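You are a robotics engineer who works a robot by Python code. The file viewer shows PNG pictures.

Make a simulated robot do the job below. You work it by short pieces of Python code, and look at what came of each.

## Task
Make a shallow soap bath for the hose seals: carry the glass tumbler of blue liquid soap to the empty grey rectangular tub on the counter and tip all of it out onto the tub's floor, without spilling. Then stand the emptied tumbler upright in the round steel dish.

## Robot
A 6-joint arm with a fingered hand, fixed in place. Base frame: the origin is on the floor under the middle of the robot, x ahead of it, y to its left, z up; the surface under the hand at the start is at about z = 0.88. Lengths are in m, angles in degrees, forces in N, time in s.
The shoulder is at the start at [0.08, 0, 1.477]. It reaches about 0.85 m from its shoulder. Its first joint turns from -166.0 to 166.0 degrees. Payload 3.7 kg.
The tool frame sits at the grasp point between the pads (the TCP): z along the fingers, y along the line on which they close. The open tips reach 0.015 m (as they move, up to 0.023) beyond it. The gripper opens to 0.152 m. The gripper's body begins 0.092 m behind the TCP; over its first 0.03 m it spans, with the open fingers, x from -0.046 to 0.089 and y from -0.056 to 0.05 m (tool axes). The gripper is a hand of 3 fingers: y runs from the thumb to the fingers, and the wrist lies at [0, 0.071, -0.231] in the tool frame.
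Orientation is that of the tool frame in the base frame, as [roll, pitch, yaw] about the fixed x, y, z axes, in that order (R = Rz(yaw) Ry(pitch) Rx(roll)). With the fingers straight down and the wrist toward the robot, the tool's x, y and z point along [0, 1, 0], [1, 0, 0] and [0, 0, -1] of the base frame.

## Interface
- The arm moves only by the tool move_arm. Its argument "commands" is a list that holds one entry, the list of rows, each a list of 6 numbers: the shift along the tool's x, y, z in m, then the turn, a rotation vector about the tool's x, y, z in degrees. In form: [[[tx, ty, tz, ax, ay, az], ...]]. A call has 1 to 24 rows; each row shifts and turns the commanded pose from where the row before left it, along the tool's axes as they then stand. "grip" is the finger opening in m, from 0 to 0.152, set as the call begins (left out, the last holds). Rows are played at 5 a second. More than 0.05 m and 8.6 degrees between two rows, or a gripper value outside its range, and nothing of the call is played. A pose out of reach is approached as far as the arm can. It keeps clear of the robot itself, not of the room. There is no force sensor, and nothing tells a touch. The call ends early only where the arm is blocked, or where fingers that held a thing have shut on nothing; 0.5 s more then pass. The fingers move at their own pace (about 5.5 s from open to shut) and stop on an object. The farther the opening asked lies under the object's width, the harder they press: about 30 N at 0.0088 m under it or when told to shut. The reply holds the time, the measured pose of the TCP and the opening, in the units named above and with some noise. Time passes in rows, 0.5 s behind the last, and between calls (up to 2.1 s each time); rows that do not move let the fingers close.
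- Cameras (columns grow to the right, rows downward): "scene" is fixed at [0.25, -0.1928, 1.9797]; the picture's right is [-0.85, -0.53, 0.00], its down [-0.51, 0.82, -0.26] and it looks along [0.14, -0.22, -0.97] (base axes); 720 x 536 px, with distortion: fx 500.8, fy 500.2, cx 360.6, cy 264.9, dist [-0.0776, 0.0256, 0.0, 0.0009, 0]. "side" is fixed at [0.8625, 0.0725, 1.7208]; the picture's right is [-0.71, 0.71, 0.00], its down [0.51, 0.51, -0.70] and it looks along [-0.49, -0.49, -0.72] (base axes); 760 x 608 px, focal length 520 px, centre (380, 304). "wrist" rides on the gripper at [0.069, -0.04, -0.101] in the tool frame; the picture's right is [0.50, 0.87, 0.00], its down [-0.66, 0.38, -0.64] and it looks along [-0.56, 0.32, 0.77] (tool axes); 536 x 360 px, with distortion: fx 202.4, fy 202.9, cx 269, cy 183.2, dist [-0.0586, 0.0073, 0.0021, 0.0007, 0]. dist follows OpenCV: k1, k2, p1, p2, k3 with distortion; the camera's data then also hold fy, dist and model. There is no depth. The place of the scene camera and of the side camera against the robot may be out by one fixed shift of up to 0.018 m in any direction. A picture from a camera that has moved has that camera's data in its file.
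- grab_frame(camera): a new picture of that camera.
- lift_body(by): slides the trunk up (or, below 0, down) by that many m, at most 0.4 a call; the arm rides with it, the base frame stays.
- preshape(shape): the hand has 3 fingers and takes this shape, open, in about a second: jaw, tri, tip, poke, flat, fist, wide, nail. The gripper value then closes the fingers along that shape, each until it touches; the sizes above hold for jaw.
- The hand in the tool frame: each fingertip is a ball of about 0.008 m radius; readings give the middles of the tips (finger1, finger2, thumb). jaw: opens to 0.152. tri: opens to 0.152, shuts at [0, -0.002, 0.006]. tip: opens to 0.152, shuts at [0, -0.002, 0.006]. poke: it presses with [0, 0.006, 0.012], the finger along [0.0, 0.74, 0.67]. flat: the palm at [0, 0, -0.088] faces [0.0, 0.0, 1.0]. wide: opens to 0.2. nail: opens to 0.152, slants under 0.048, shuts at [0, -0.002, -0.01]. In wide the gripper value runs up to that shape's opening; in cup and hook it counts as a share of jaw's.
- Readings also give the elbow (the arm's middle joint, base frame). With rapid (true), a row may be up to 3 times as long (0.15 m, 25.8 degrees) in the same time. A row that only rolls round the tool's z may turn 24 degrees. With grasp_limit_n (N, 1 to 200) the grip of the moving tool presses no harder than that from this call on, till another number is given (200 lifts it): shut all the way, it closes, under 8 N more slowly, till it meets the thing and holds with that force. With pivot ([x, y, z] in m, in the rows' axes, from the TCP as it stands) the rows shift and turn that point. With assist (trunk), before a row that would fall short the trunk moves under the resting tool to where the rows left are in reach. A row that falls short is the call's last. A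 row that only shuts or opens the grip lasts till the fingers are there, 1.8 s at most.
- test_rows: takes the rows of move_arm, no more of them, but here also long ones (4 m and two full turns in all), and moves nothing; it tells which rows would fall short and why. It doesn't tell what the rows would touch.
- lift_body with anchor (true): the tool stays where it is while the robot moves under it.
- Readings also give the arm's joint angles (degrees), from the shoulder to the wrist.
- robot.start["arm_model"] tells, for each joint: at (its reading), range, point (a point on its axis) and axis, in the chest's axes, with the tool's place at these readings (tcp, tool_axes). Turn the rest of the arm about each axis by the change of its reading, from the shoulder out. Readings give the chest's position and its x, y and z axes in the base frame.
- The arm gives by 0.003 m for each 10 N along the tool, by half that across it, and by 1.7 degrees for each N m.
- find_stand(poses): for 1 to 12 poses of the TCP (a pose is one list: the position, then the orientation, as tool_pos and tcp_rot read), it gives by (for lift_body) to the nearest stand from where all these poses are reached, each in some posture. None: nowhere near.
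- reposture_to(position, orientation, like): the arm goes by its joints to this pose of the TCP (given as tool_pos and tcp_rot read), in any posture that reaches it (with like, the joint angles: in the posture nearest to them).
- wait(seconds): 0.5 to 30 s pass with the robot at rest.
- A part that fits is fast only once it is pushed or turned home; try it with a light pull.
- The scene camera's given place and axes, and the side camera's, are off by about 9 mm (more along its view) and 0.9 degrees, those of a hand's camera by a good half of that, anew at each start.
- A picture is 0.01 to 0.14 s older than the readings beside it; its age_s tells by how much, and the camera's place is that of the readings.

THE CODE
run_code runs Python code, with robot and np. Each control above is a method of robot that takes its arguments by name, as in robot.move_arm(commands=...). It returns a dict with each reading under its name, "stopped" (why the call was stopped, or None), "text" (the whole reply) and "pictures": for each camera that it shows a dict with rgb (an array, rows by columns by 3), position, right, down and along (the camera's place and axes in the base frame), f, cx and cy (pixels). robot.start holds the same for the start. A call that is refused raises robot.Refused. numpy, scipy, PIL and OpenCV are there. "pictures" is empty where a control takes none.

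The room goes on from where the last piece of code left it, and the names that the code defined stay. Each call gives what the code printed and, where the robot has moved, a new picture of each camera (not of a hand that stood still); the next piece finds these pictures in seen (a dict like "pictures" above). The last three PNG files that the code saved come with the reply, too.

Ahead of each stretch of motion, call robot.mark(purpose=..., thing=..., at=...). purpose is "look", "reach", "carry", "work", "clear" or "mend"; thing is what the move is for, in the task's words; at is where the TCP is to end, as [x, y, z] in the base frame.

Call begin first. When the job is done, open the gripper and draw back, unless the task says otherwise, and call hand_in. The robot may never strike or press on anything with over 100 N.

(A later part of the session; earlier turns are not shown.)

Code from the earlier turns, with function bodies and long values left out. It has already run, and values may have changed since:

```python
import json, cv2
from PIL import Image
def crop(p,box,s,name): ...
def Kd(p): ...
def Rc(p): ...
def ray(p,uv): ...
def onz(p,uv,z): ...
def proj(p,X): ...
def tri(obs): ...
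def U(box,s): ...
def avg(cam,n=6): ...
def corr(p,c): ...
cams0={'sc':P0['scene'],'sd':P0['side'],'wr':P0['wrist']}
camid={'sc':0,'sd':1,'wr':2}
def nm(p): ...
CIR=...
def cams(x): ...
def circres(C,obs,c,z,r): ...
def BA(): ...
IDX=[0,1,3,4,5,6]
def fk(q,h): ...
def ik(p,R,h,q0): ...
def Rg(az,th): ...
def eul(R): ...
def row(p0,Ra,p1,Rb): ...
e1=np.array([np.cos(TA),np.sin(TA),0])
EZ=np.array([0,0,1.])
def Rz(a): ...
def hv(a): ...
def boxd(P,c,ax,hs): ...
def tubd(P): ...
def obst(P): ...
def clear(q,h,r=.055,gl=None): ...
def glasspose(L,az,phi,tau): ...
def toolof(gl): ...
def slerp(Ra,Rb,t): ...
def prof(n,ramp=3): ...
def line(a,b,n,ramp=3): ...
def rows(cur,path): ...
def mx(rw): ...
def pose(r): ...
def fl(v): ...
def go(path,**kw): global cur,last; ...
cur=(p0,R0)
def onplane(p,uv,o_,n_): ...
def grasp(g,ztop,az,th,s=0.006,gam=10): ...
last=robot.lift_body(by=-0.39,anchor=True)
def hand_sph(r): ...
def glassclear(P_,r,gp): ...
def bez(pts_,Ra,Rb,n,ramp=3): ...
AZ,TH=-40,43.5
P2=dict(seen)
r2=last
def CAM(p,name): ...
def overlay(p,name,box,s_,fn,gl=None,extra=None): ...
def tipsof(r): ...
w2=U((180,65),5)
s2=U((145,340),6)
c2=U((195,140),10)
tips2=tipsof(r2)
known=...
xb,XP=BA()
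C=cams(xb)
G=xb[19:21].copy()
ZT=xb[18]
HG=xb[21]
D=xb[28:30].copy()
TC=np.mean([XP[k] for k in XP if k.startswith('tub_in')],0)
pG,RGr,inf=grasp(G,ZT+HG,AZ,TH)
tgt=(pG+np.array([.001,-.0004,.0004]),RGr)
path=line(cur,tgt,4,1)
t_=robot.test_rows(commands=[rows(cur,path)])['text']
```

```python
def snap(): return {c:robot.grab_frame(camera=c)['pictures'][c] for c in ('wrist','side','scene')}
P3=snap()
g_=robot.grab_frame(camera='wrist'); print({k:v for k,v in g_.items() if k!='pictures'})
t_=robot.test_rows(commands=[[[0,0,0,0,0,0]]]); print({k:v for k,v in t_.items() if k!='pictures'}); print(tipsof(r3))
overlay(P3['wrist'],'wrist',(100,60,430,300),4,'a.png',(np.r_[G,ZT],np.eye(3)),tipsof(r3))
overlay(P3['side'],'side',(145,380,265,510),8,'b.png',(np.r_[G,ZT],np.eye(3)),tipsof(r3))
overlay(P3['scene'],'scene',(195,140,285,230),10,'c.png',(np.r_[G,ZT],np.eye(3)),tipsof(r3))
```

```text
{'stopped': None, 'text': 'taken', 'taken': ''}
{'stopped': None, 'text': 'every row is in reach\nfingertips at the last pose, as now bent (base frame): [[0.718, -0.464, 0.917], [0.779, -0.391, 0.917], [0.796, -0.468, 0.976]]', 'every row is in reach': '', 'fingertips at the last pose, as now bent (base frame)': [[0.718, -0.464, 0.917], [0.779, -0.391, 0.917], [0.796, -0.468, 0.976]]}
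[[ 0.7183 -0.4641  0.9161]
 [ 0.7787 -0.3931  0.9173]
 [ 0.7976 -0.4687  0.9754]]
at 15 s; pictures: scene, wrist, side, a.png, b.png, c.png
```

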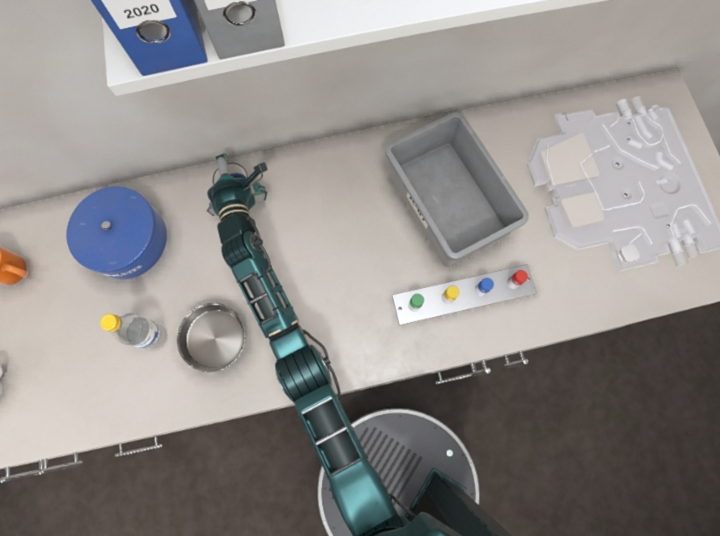

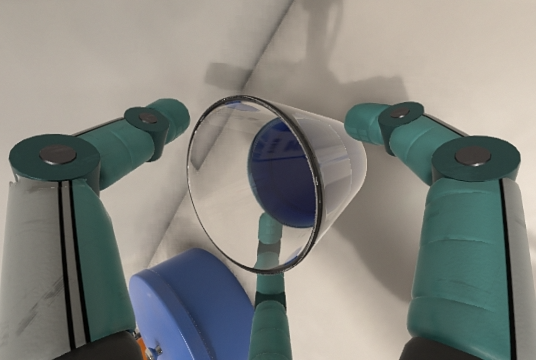

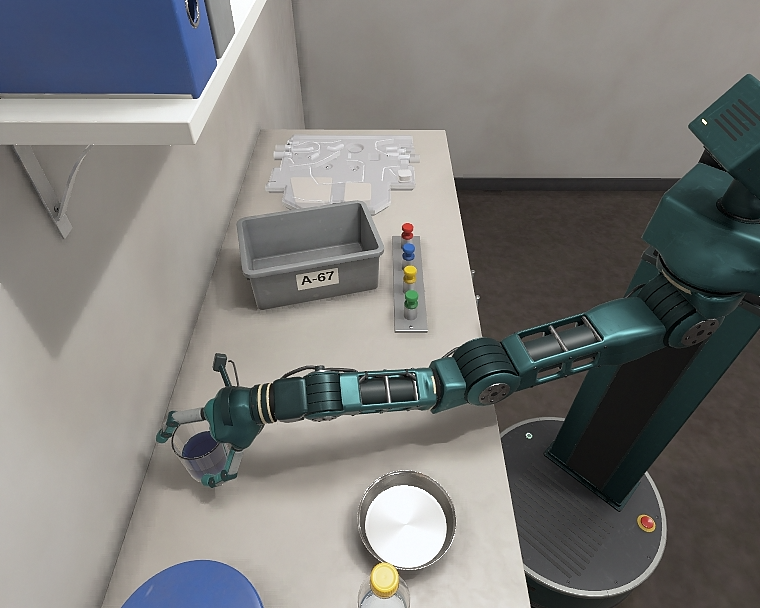

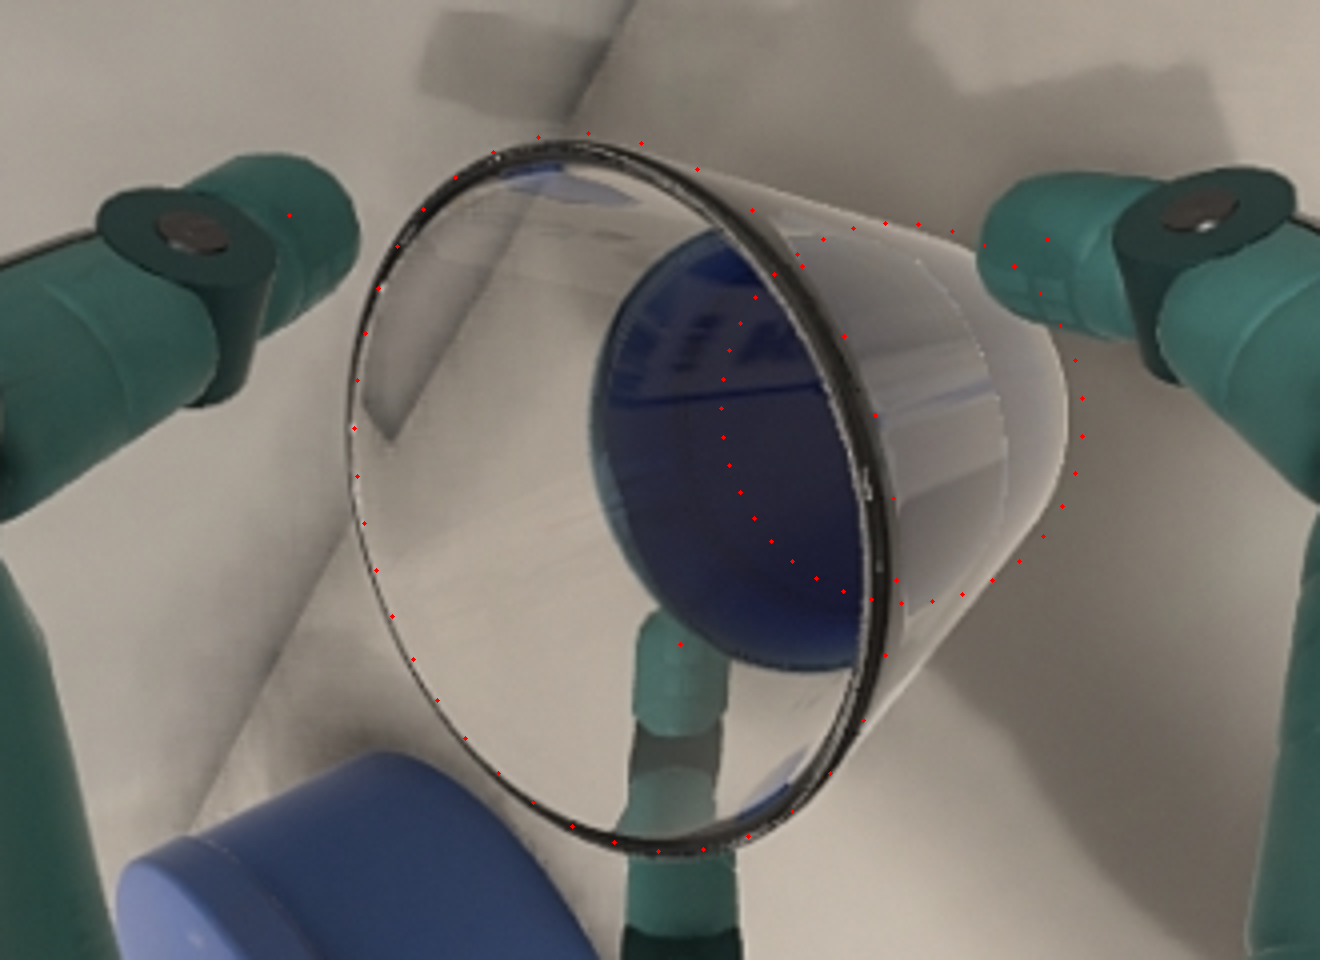

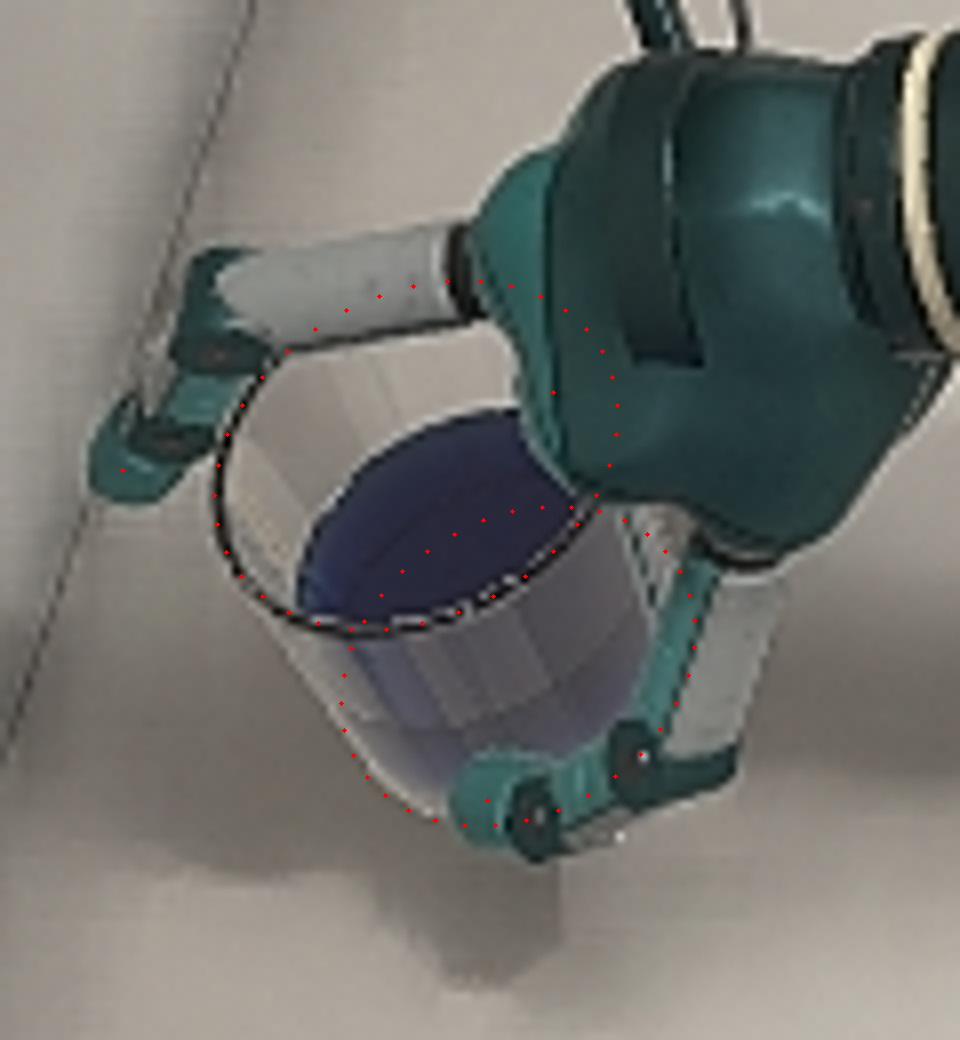

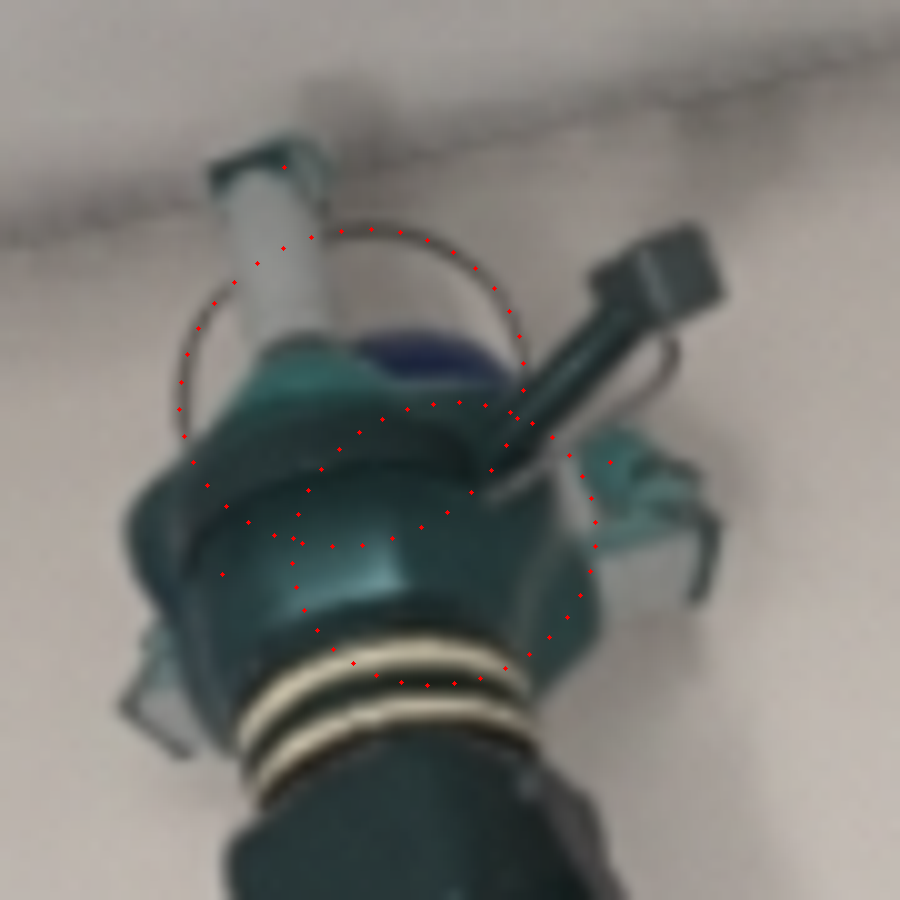

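```python
robot.mark(purpose='reach',thing='glass tumbler of blue liquid soap',at=fl(pG))
r4=go([cur]*4,grip=0.0,grasp_limit_n=14); P4=snap()
overlay(P4['wrist'],'wrist',(100,60,430,300),4,'a.png',(np.r_[G,ZT],np.eye(3)),tipsof(r4))
overlay(P4['side'],'side',(145,380,265,510),8,'b.png',(np.r_[G,ZT],np.eye(3)),tipsof(r4))
```

```text
t: 16.8
tool_pos: [0.7607, -0.4384, 0.9396]
tcp_rot: [-136.6, 0.0, -129.9]
finger_gap: 0.0816
shape: jaw
fingertips: [[0.0423, 0.0243, 0.0062], [-0.041, 0.024, 0.0053], [0.0002, -0.0496, 0.0059]]
joint angles: [30.2, 74.4, 0.0, 29.5, -26.1, -22.6, -154.5]
elbow: [0.372, -0.1701, 1.0321]
joints allow a turn about the tool's z of: [0.0, 0.0]
trunk travel left (down, up): [-0.447, 0.393]
chest position: [0.0005, 0.0003, 1.0881]
chest axes: [[1.0, 0.0, -0.0001], [0.0, 1.0, 0.0002], [0.0001, -0.0002, 1.0]]
err [ 0.0001  0.0008 -0.0004] [-0.1    -0.0688 -0.0726] stopped None
at 17 s; pictures: scene, wrist, side, a.png, b.png
```

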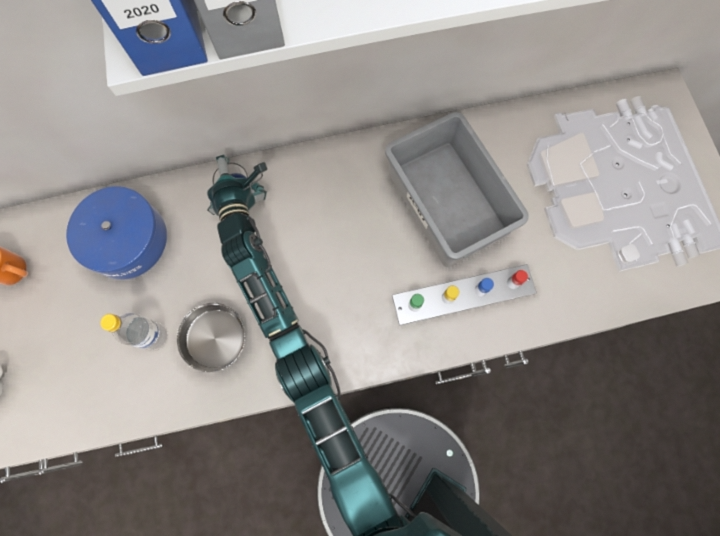

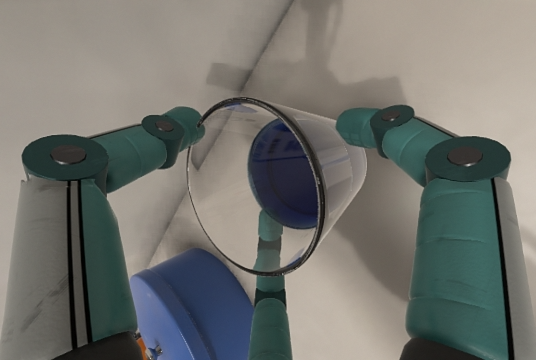

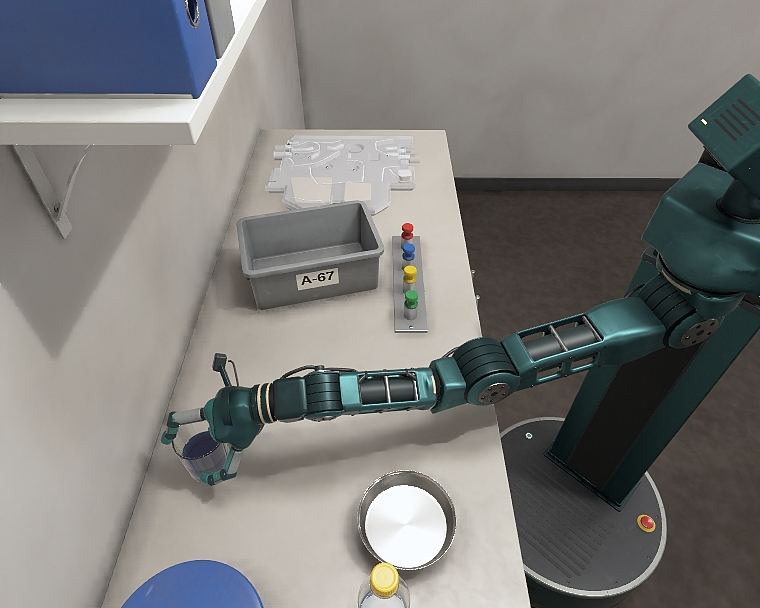

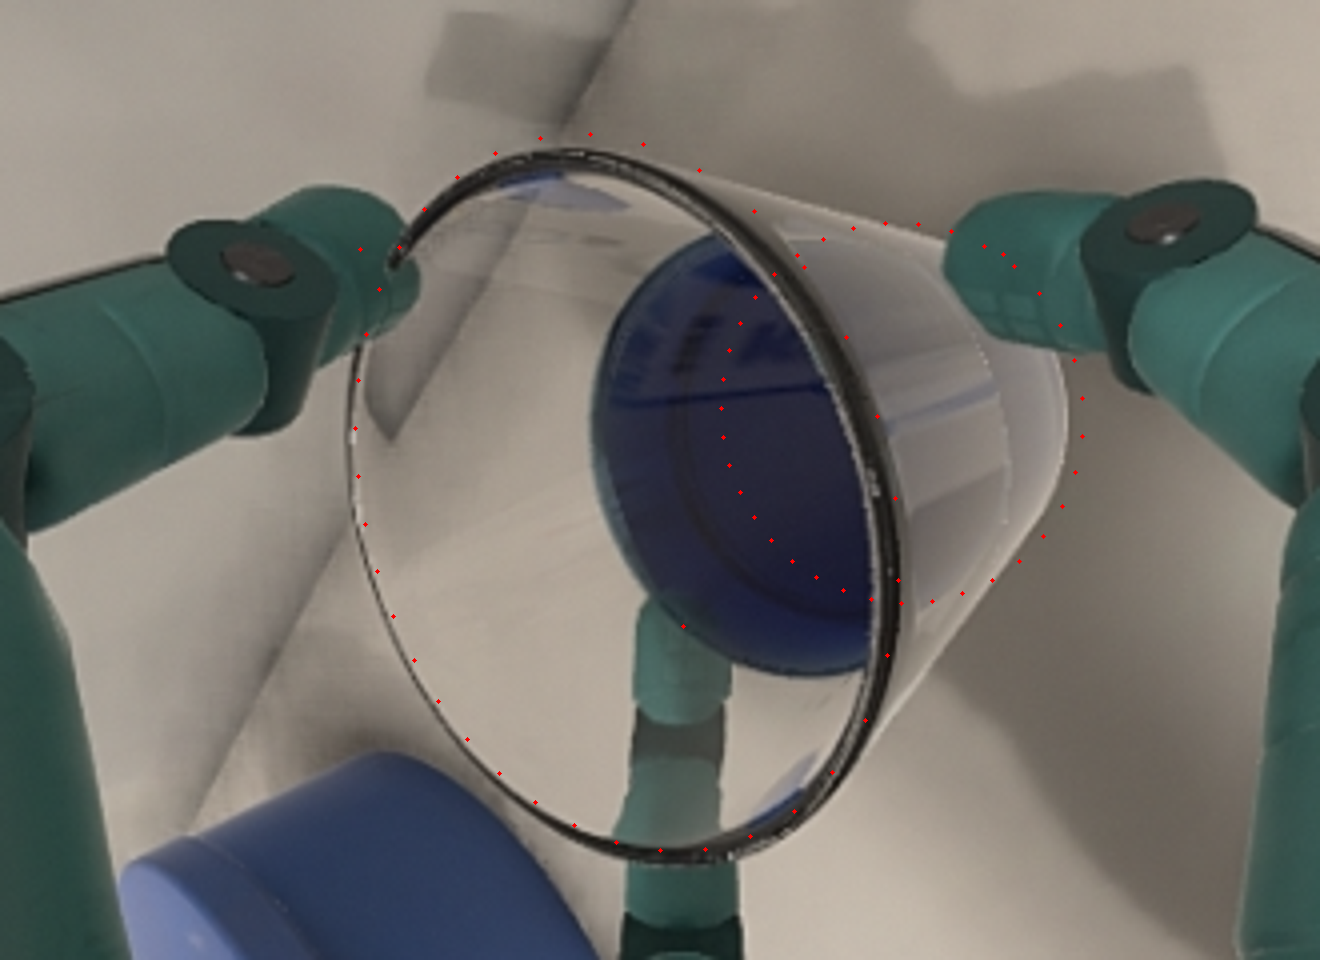

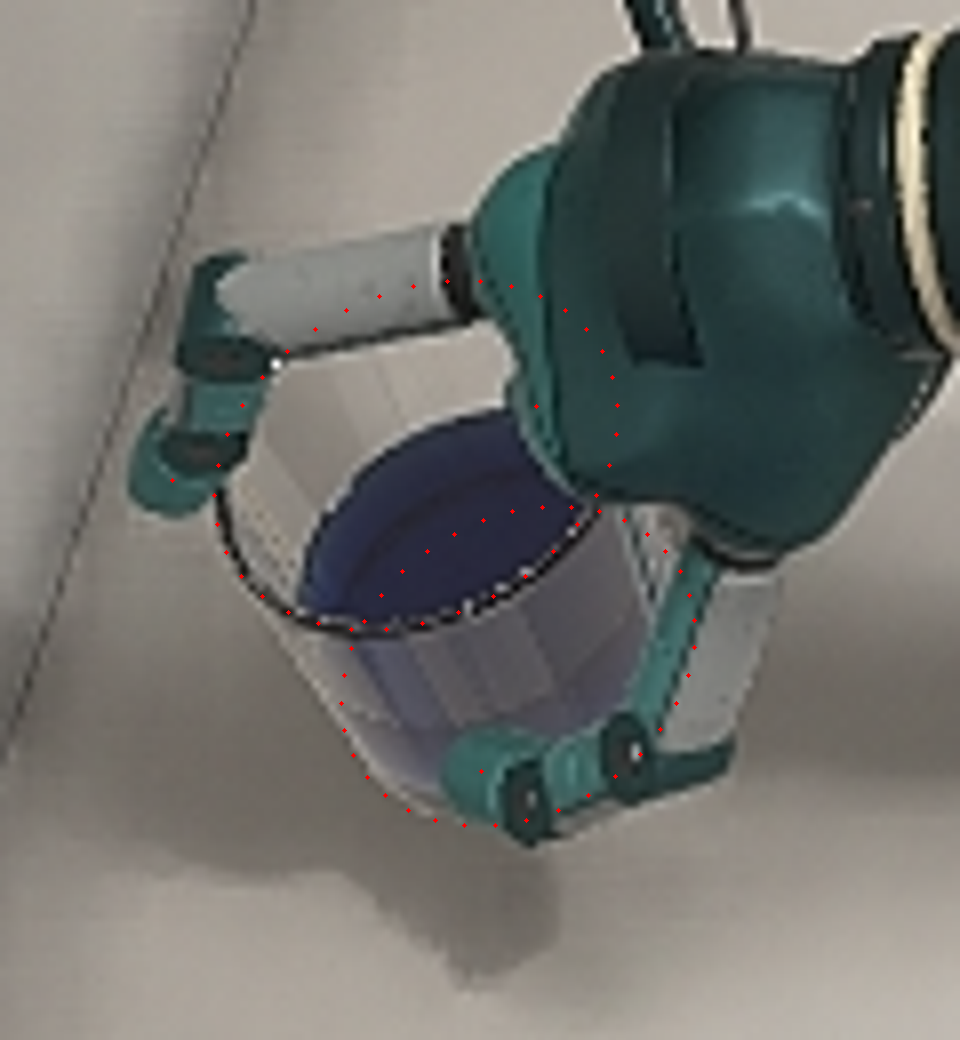

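```python
robot.mark(purpose='carry',thing='glass tumbler of blue liquid soap',at=fl(cur[0]+EZ*.18))
def lift(by,anchor=False):
    global cur,last
    h0=last['chest position'][2]
    last=robot.lift_body(by=by,anchor=True) if anchor else robot.lift_body(by=by)
    if not anchor: cur=(cur[0]+EZ*(last['chest position'][2]-h0),cur[1])
    print(last['text'],last['stopped'],'\nerr',pose(last)[0]-cur[0]); return last
pm,Rm=pose(r4); GT=(Rm.T@(np.r_[G,ZT]-pm),Rm.T@Rz(AZ))   # glass in tool frame
def glof(P_): return P_[0]+P_[1]@GT[0],P_[1]@GT[1]
r5=lift(.02); P5=snap()
overlay(P5['wrist'],'wrist',(100,60,430,300),4,'a.png',glof(pose(r5)),tipsof(r5))
overlay(P5['side'],'side',(145,380,265,510),8,'b.png',glof(pose(r5)),tipsof(r5))
```

```text
t: 17.8
tool_pos: [0.7604, -0.4381, 0.9583]
tcp_rot: [-136.6, 0.0, -129.9]
finger_gap: 0.0807
shape: jaw
fingertips: [[0.0423, 0.0243, 0.0062], [-0.041, 0.024, 0.0053], [0.0003, -0.0489, 0.0063]]
joint angles: [30.2, 74.4, 0.0, 29.4, -26.3, -22.5, -154.4]
elbow: [0.3723, -0.1698, 1.0498]
trunk travel left (down, up): [-0.467, 0.373]
chest position: [0.0014, -0.001, 1.1074]
chest axes: [[1.0, 0.0, -0.0012], [0.0, 1.0, 0.0007], [0.0012, -0.0007, 1.0]] None 
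err [-0.0002  0.0011 -0.001 ]
at 18 s; pictures: scene, wrist, side, a.png, b.png
```

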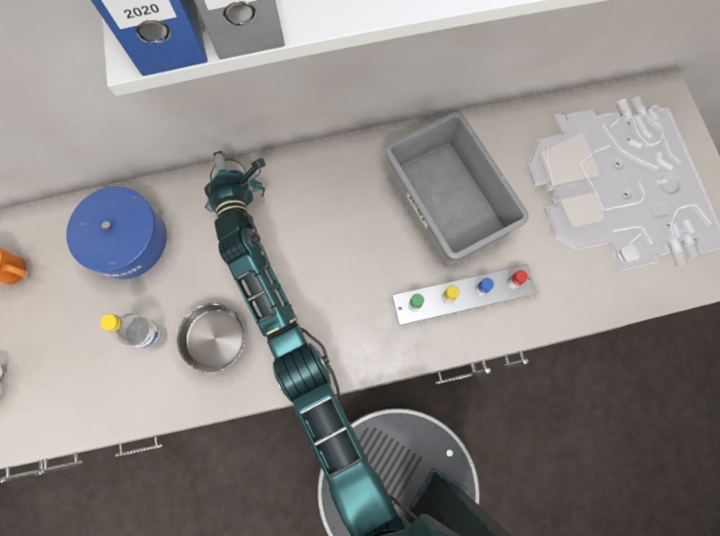

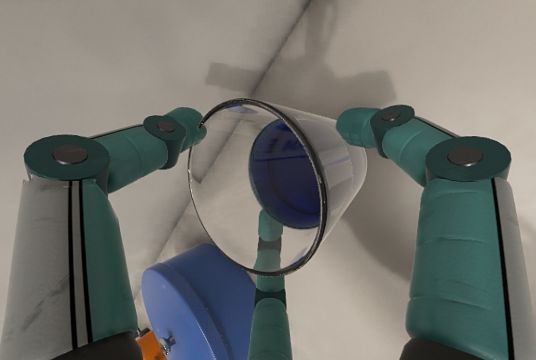

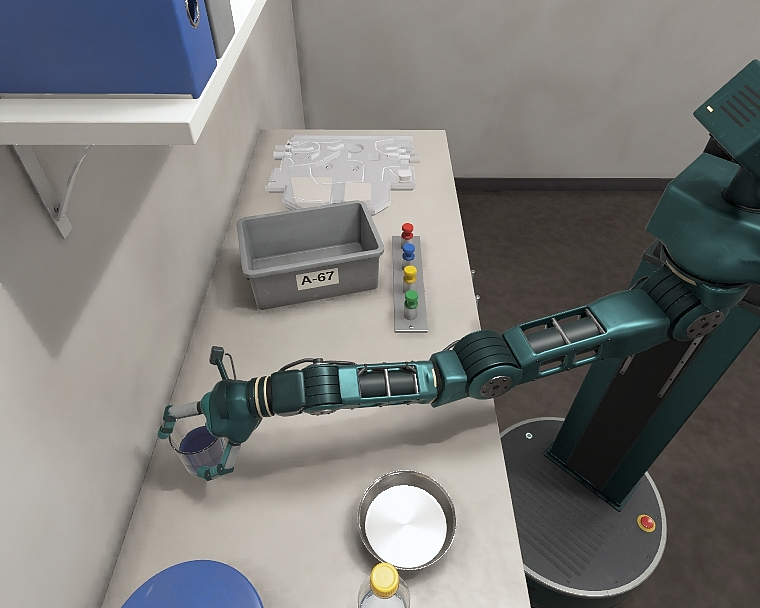

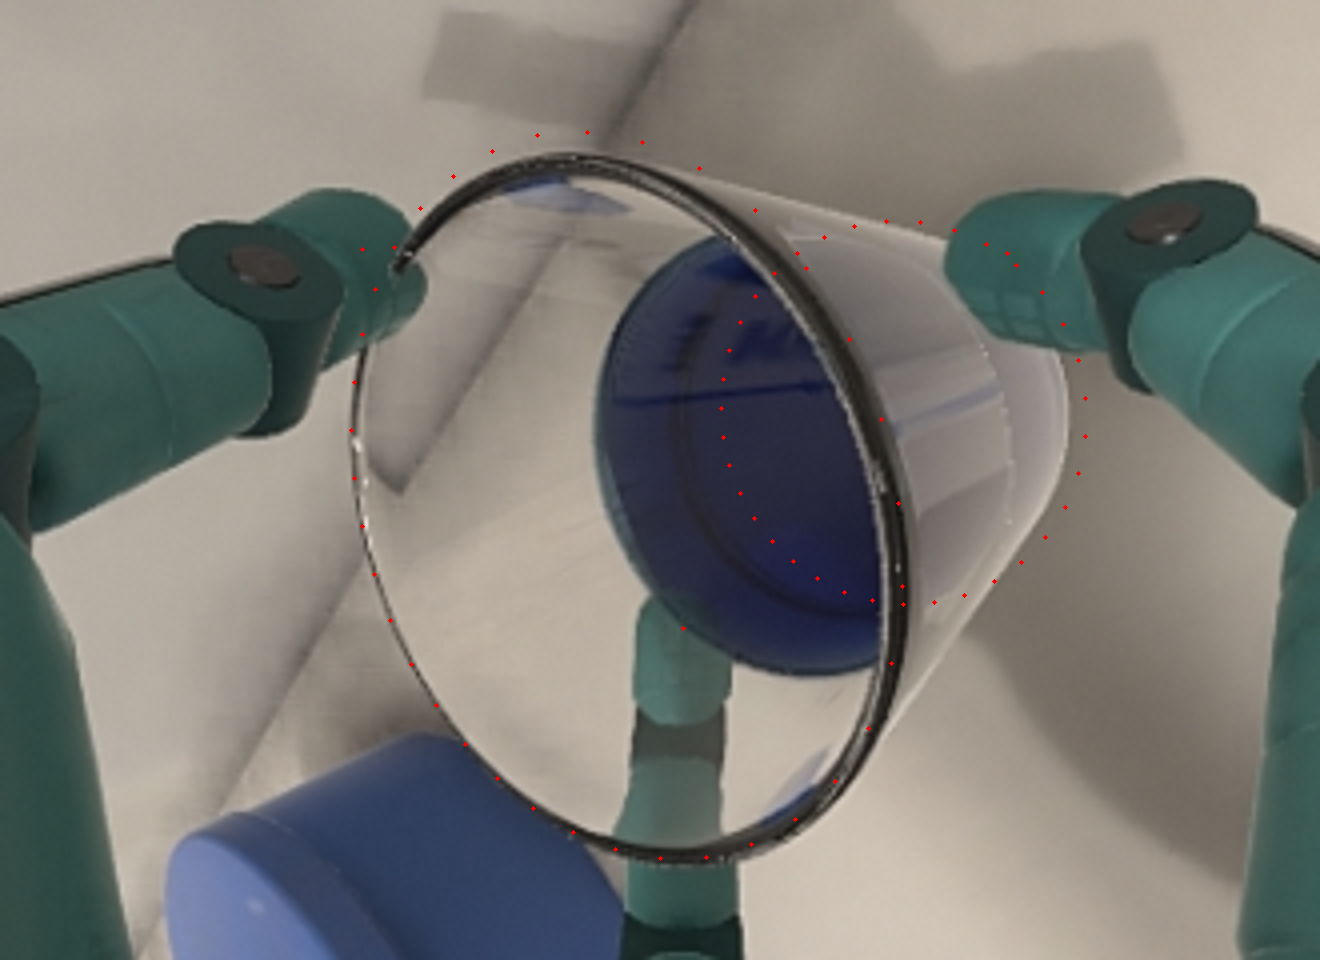

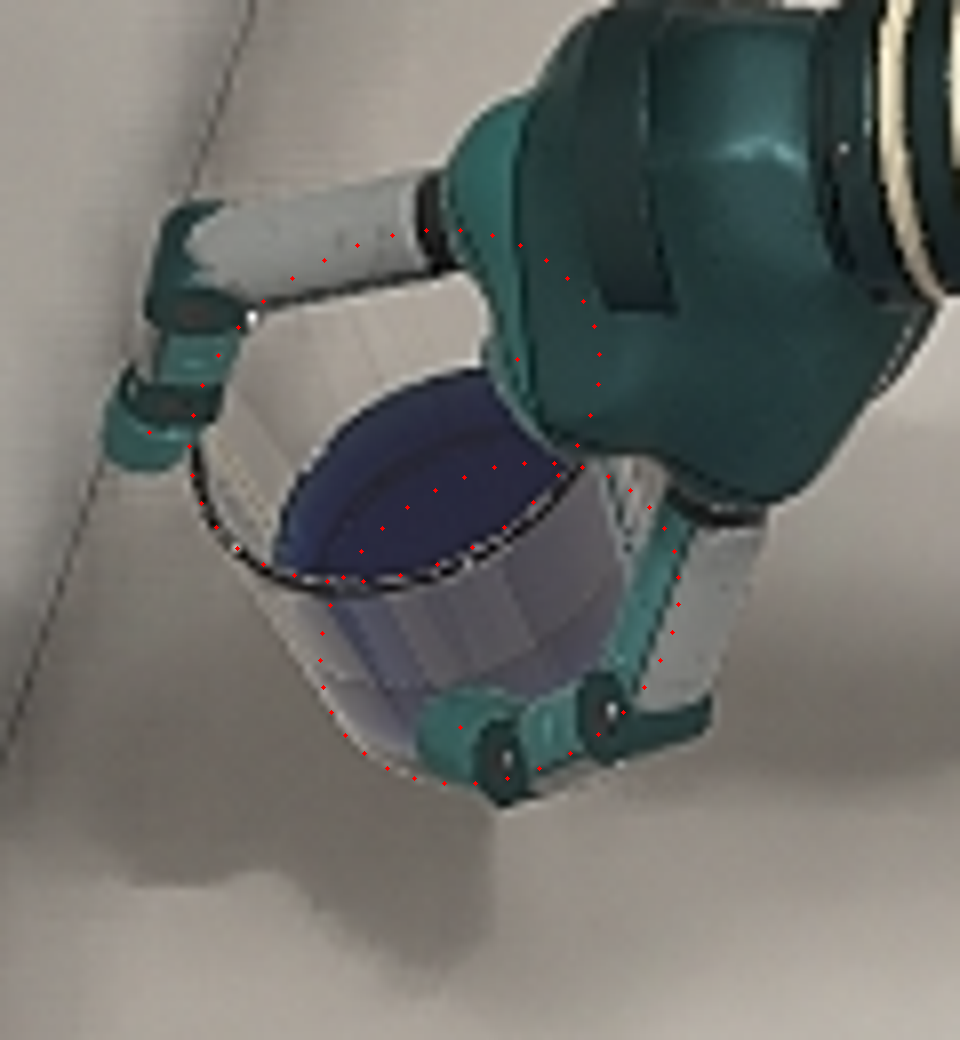

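```python
def toolof(gl):
    R=gl[1]@GT[1].T; return gl[0]-R@GT[0],R
HN,HP,HR=hand_sph(.049)
GP=np.array([hv(an)*(.036+.004*z/HG)+EZ*z for an in range(0,360,15) for z in np.linspace(0,HG,7)])
def handtub(gl):
    p,R=toolof(gl); d=np.r_[tubd(HP@R.T+p)-HR,tubd(GP@gl[1].T+gl[0])]; i=d.argmin(); return d[i],(HN[i] if i<len(HN) else 'glass')
def minlip(xy,az,phi,tau,m=.016):
    z=.16
    while z>-.05:
        d,n=handtub(glasspose(xy+EZ*(z-.002),az,phi,tau))
        if d<m: break
        z-=.002
    return round(z,3),n
for az,phi in [(-100,-80),(-105,-70),(-110,-85),(-115,-75)]:
  for off in (0,-.025):
    xy=TC-hv(az+phi)*.018+e1*off
    print(az,phi,off,[(t,)+minlip(xy,az,phi,t) for t in (0,30,50,60,70,80,90,100,110,120)])
    q=[55,60,0,60,-60,-50,-120]; o=[]
    for t in (0,30,60,90,105,120):
        gl=glasspose(xy+EZ*minlip(xy,az,phi,t)[0],az,phi,t); q,e=ik(*toolof(gl),1.27,q); c=clear(q,1.27,.049); o.append((t,q[IDX].round(0).tolist(),round(float(e),3),c['tub'],c['knobs']))
    for x in (o[0],o[3],o[5]): print('     ',x)
for h in (1.25,1.28):
  for az in (-25,-35,-45):
    gl=(np.r_[D,ZT+.003],Rz(az)); q,e=ik(*toolof(gl),h,[10,20,0,90,-40,-40,-140]); c=clear(q,h,.06); print(h,az,q[IDX].round(0),round(e,4),fk(q,h)[2][3],c['counter'],c['bottle'])
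```

```text
-100 -80 0 [(0, 0.062, 'f2'), (30, 0.074, 'glass'), (50, 0.056, 'glass'), (60, 0.042, 'glass'), (70, 0.04, 'f1'), (80, 0.038, 'f1'), (90, 0.036, 'f1'), (100, 0.032, 'f1'), (110, 0.03, 'f1'), (120, 0.042, 'neck')]
      (0, [55.0, 64.0, 33.0, -74.0, -47.0, -106.0], 0.0, ('f2', 0.018), ('fore', 0.147))
      (90, [70.0, 42.0, 70.0, -23.0, -35.0, -67.0], 0.0, ('f1', 0.017), ('fore', 0.074))
      (120, [73.0, 39.0, 67.0, -17.0, -22.0, -42.0], 0.0, ('neck', 0.017), ('fore', 0.041))
-100 -80 -0.025 [(0, 0.062, 'f2'), (30, 0.074, 'glass'), (50, 0.056, 'glass'), (60, 0.042, 'glass'), (70, 0.04, 'f1'), (80, 0.038, 'f1'), (90, 0.044, 'cam'), (100, 0.032, 'f1'), (110, 0.03, 'f1'), (120, 0.042, 'neck')]
      (0, [56.0, 56.0, 50.0, -66.0, -49.0, -118.0], 0.0, ('f2', 0.018), ('fore', 0.125))
      (90, [72.0, 39.0, 78.0, -18.0, -39.0, -73.0], 0.0, ('cam', 0.017), ('fore', 0.081))
      (120, [75.0, 35.0, 74.0, -11.0, -24.0, -49.0], 0.0, ('neck', 0.018), ('fore', 0.043))
-105 -70 0 [(0, 0.096, 'glass'), (30, 0.078, 'glass'), (50, 0.06, 'glass'), (60, 0.048, 'glass'), (70, 0.036, 'glass'), (80, 0.03, 'f1'), (90, 0.026, 'f1'), (100, 0.022, 'f1'), (110, 0.02, 'f1'), (120, 0.026, 'neck')]
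      (0, [54.0, 68.0, 30.0, -75.0, -53.0, -105.0], 0.0, ('f2', 0.045), ('fore', 0.179))
      (90, [72.0, 45.0, 69.0, -7.0, -45.0, -80.0], 0.0, ('f1', 0.017), ('fore', 0.093))
      (120, [77.0, 41.0, 65.0, 16.0, -31.0, -72.0], 0.0, ('neck', 0.017), ('fore', 0.054))
-105 -70 -0.025 [(0, 0.096, 'glass'), (30, 0.078, 'glass'), (50, 0.06, 'glass'), (60, 0.048, 'glass'), (70, 0.036, 'glass'), (80, 0.032, 'cam'), (90, 0.044, 'cam'), (100, 0.054, 'cam'), (110, 0.056, 'cam'), (120, 0.032, 'palm')]
      (0, [55.0, 60.0, 49.0, -68.0, -56.0, -118.0], 0.0, ('f2', 0.045), ('fore', 0.15))
      (90, [74.0, 43.0, 78.0, -4.0, -51.0, -84.0], 0.0, ('cam', 0.016), ('cam', 0.096))
      (120, [79.0, 38.0, 72.0, 17.0, -35.0, -74.0], 0.0, ('palm', 0.016), ('fore', 0.063))
-110 -85 0 [(0, 0.048, 'f2'), (30, 0.054, 'glass'), (50, 0.042, 'f1'), (60, 0.042, 'f1'), (70, 0.04, 'f1'), (80, 0.038, 'f1'), (90, 0.036, 'f1'), (100, 0.034, 'f1'), (110, 0.036, 'palm'), (120, 0.05, 'neck')]
      (0, [55.0, 71.0, 14.0, -86.0, -52.0, -87.0], 0.025, ('f2', 0.018), ('fore', 0.157))
      (90, [64.0, 43.0, 64.0, -60.0, -41.0, -34.0], 0.0, ('f1', 0.016), ('fore', 0.062))
      (120, [65.0, 40.0, 63.0, -68.0, -34.0, 5.0], 0.0, ('neck', 0.018), ('fore', 0.033))
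-110 -85 -0.025 [(0, 0.048, 'f2'), (30, 0.04, 'f1'), (50, 0.042, 'f1'), (60, 0.042, 'f1'), (70, 0.04, 'f1'), (80, 0.038, 'f1'), (90, 0.036, 'f1'), (100, 0.034, 'f1'), (110, 0.036, 'palm'), (120, 0.05, 'neck')]
      (0, [55.0, 71.0, 14.0, -86.0, -54.0, -88.0], 0.008, ('f2', 0.018), ('f1', 0.152))
      (90, [66.0, 39.0, 72.0, -54.0, -42.0, -40.0], 0.0, ('f1', 0.016), ('fore', 0.058))
      (120, [67.0, 36.0, 71.0, -62.0, -34.0, -2.0], 0.0, ('neck', 0.018), ('fore', 0.032))
-115 -75 0 [(0, 0.048, 'f2'), (30, 0.058, 'glass'), (50, 0.042, 'f1'), (60, 0.04, 'f1'), (70, 0.038, 'f1'), (80, 0.034, 'f1'), (90, 0.032, 'f1'), (100, 0.028, 'f1'), (110, 0.024, 'f1'), (120, 0.032, 'neck')]
      (0, [54.0, 71.0, 14.0, -86.0, -57.0, -86.0], 0.034, ('f2', 0.017), ('f1', 0.155))
      (90, [66.0, 44.0, 69.0, -37.0, -46.0, -53.0], 0.0, ('f1', 0.018), ('fore', 0.081))
      (120, [70.0, 38.0, 68.0, -34.0, -31.0, -25.0], 0.0, ('neck', 0.018), ('fore', 0.044))
-115 -75 -0.025 [(0, 0.048, 'f2'), (30, 0.058, 'glass'), (50, 0.042, 'f1'), (60, 0.04, 'f1'), (70, 0.038, 'f1'), (80, 0.034, 'f1'), (90, 0.036, 'cam'), (100, 0.028, 'f1'), (110, 0.024, 'f1'), (120, 0.034, 'neck')]
      (0, [54.0, 71.0, 14.0, -85.0, -58.0, -87.0], 0.016, ('f2', 0.018), ('f1', 0.146))
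      (90, [68.0, 41.0, 77.0, -33.0, -49.0, -58.0], 0.0, ('cam', 0.016), ('fore', 0.084))
      (120, [72.0, 35.0, 76.0, -28.0, -33.0, -32.0], 0.0, ('neck', 0.017), ('fore', 0.046))
1.25 -25 [   7.   13.  116.  -24.  -48. -161.] 0.0 [ 0.189  -0.0131  0.925 ] ('f1', 0.024) ('f2', 0.054)
1.25 -35 [   2.   15.  113.  -42.  -54. -148.] 0.0 [ 0.2025 -0.0034  0.9296] ('f1', 0.024) ('f2', 0.046)
1.25 -45 [  -3.   18.  107.  -56.  -61. -137.] 0.0 [0.221  0.0064 0.9373] ('f1', 0.024) ('f2', 0.041)
1.28 -25 [   7.   10.  112.  -27.  -43. -157.] 0.0 [ 0.1755 -0.0115  0.9507] ('f2', 0.024) ('f2', 0.054)
1.28 -35 [   2.   13.  109.  -46.  -50. -142.] 0.0 [ 0.1896 -0.003   0.9549] ('f1', 0.024) ('f2', 0.046)
1.28 -45 [  -3.   16.  103.  -59.  -58. -131.] 0.0 [0.2093 0.0059 0.9623] ('f1', 0.024) ('f2', 0.041)
at 18 s; pictures: none, as the robot has not moved
```

```python
from scipy.interpolate import PchipInterpolator as PC
PHI=-76; LXY=TC-hv(-184)*.018
zl=PC([0,30,50,60,70,80,90,100,110,120,130],[.118,.088,.062,.051,.043,.038,.036,.035,.036,.043,.06])
azf=PC([0,25,50,130],[-98,-104,-108,-108])
def pourgl(t): return glasspose(LXY+EZ*float(zl(t)),float(azf(t)),PHI,t)
q=[55,60,0,60,-60,-50,-120]
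for t in range(0,131,10):
    gl=pourgl(t); P_=toolof(gl); q,e=ik(*P_,1.277,q); c=clear(q,1.277,.049,gl)
    L=LXY+EZ*float(zl(t)); ts=np.linspace(0,.17,30)[:,None]; X=HP@P_[1].T+P_[0]
    sc_=[]
    for v in (0,.25,.5):
        St=L+hv(-184)*v*ts-EZ*4.9*ts**2; d=np.linalg.norm(St[:,None]-X[None],axis=2)-HR; sc_.append((HN[d.min(0).argmin()],round(float(d.min()),3)))
    print(t,q[IDX].round(0),round(e,4),c['tub'],c['knobs'],sc_ if t>=50 else '')
robot.mark(purpose='carry',thing='glass tumbler of blue liquid soap',at=fl(toolof(pourgl(0))[0]))
lift(.17)
path=line(cur,toolof(pourgl(0)),20,5); print(mx(rows(cur,path)))
q=np.array(last['joint angles']); h=last['chest position'][2]; ok=last['finger_gap']>.077
for P_ in path:
    q,e=ik(*P_,h,q); c=clear(q,h,.049,glof(P_)); ok&=min(v[1] for v in c.values())>.02 and e<1e-3
    print(q[IDX].round(0),round(e,4),c['tub'],c['wall'])
t_=robot.test_rows(commands=[rows(cur,path)])['text']; print(t_,ok)
if ok and t_.startswith('every'):
    r6=go(path); P6=snap()
    overlay(P6['wrist'],'wrist',(100,60,430,300),4,'a.png',glof(pose(r6)),tipsof(r6))
```

```text
0 [  55.   63.   46.  -63.  -49. -122.] 0.0 ('glass', 0.033) ('fore', 0.168) 
10 [  56.   63.   47.  -60.  -51. -114.] 0.0 ('glass', 0.033) ('fore', 0.168) 
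20 [  57.   62.   49.  -57.  -53. -108.] 0.0 ('glass', 0.031) ('fore', 0.164) 
30 [  58.   60.   52.  -53.  -54. -101.] 0.0 ('glass', 0.027) ('fore', 0.155) 
40 [ 60.  58.  55. -50. -54. -93.] 0.0 ('glass', 0.025) ('fore', 0.144) 
50 [ 61.  55.  60. -46. -53. -87.] 0.0 ('glass', 0.023) ('fore', 0.129) [('f1', 0.035), ('th', 0.041), ('th', 0.041)]
60 [ 63.  51.  64. -41. -51. -81.] 0.0 ('glass', 0.023) ('fore', 0.116) [('f1', 0.038), ('th', 0.041), ('th', 0.041)]
70 [ 65.  48.  66. -36. -48. -75.] 0.0 ('f1', 0.021) ('fore', 0.104) [('f1', 0.04), ('th', 0.041), ('th', 0.041)]
80 [ 67.  46.  69. -32. -45. -69.] 0.0 ('f1', 0.019) ('fore', 0.093) [('th', 0.041), ('th', 0.041), ('th', 0.04)]
90 [ 69.  43.  70. -28. -41. -62.] 0.0 ('f1', 0.02) ('fore', 0.085) [('th', 0.041), ('th', 0.04), ('th', 0.039)]
100 [ 70.  41.  70. -25. -37. -55.] 0.0 ('f1', 0.023) ('fore', 0.073) [('th', 0.041), ('th', 0.04), ('cam', 0.037)]
110 [ 71.  40.  69. -22. -32. -47.] 0.0 ('f1', 0.027) ('fore', 0.062) [('th', 0.041), ('th', 0.039), ('cam', 0.033)]
120 [ 72.  39.  68. -20. -27. -39.] 0.0 ('neck', 0.027) ('fore', 0.052) [('th', 0.041), ('cam', 0.038), ('cam', 0.031)]
130 [ 72.  38.  68. -19. -24. -30.] 0.0 ('neck', 0.025) ('fore', 0.049) [('th', 0.041), ('cam', 0.034), ('th', 0.026)]
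t: 20.3
tool_pos: [0.7607, -0.4378, 1.1271]
tcp_rot: [-136.5, -0.1, -130.2]
finger_gap: 0.0807
shape: jaw
fingertips: [[0.0423, 0.0243, 0.0062], [-0.041, 0.024, 0.0053], [0.0003, -0.0489, 0.0063]]
joint angles: [30.2, 74.3, 0.0, 29.9, -25.9, -22.8, -154.8]
elbow: [0.371, -0.1693, 1.2153]
trunk travel left (down, up): [-0.637, 0.203]
chest position: [0.0007, -0.0003, 1.2758]
chest axes: [[1.0, 0.0, -0.0011], [0.0, 1.0, 0.0007], [0.0011, -0.0007, 1.0]] None 
err [ 0.0001  0.0014 -0.0006]
(np.float64(0.0303), np.float64(3.86))
[  31.   74.   30.  -27.  -23. -154.] 0.0 ('f1', 0.3) ('th', 0.045)
[  31.   72.   34.  -26.  -25. -155.] 0.0 ('f1', 0.292) ('th', 0.047)
[  32.   70.   39.  -27.  -28. -155.] 0.0 ('f1', 0.281) ('th', 0.05)
[  33.   68.   44.  -28.  -31. -154.] 0.0 ('glass', 0.265) ('th', 0.054)
[  34.   65.   49.  -29.  -34. -153.] 0.0 ('glass', 0.24) ('th', 0.06)
[  35.   63.   53.  -31.  -37. -152.] 0.0 ('glass', 0.212) ('th', 0.066)
[  37.   61.   57.  -34.  -40. -151.] 0.0 ('glass', 0.184) ('th', 0.073)
[  38.   60.   59.  -36.  -42. -149.] 0.0 ('glass', 0.157) ('th', 0.081)
[  40.   59.   61.  -38.  -43. -147.] 0.0 ('glass', 0.13) ('th', 0.088)
[  41.   58.   62.  -41.  -45. -145.] 0.0 ('glass', 0.105) ('th', 0.095)
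[  43.   58.   62.  -43.  -46. -143.] 0.0 ('glass', 0.081) ('th', 0.103)
[  45.   57.   62.  -46.  -47. -141.] 0.0 ('glass', 0.061) ('th', 0.111)
[  47.   57.   61.  -48.  -48. -139.] 0.0 ('glass', 0.046) ('th', 0.119)
[  49.   58.   59.  -51.  -48. -136.] 0.0 ('glass', 0.042) ('th', 0.127)
[  51.   59.   57.  -54.  -49. -133.] 0.0 ('glass', 0.039) ('th', 0.135)
[  52.   60.   54.  -57.  -49. -130.] 0.0 ('glass', 0.036) ('th', 0.142)
[  53.   61.   51.  -59.  -49. -127.] 0.0 ('glass', 0.034) ('th', 0.148)
[  54.   61.   49.  -61.  -49. -125.] 0.0 ('glass', 0.033) ('glass', 0.152)
[  55.   62.   47.  -62.  -49. -123.] 0.0 ('glass', 0.032) ('glass', 0.154)
[  55.   63.   46.  -63.  -49. -122.] 0.0 ('glass', 0.033) ('f2', 0.154)
every row is in reach
fingertips at the last pose, as now bent (base frame): [[0.34, -0.664, 1.064], [0.422, -0.675, 1.064], [0.374, -0.722, 1.115]] True
t: 25.6
tool_pos: [0.379, -0.6823, 1.0844]
tcp_rot: [-136.6, -0.1, 172.5]
finger_gap: 0.0808
shape: jaw
fingertips: [[0.0423, 0.0243, 0.0062], [-0.041, 0.024, 0.0053], [0.0005, -0.0505, 0.0063]]
joint angles: [55.4, 62.1, 0.0, 48.0, -61.5, -49.3, -123.9]
elbow: [0.2616, -0.2632, 1.1454]
joints allow a turn about the tool's z of: [20.0, -30.0]
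trunk travel left (down, up): [-0.637, 0.203]
chest position: [0.0007, -0.0011, 1.2754]
chest axes: [[1.0, 0.0, -0.0003], [0.0, 1.0, 0.0008], [0.0003, -0.0008, 1.0]]
err [-0.0002  0.0012  0.0018] [ 0.0003 -0.2022 -0.3593] stopped None
at 26 s; pictures: scene, wrist, side, a.png
```

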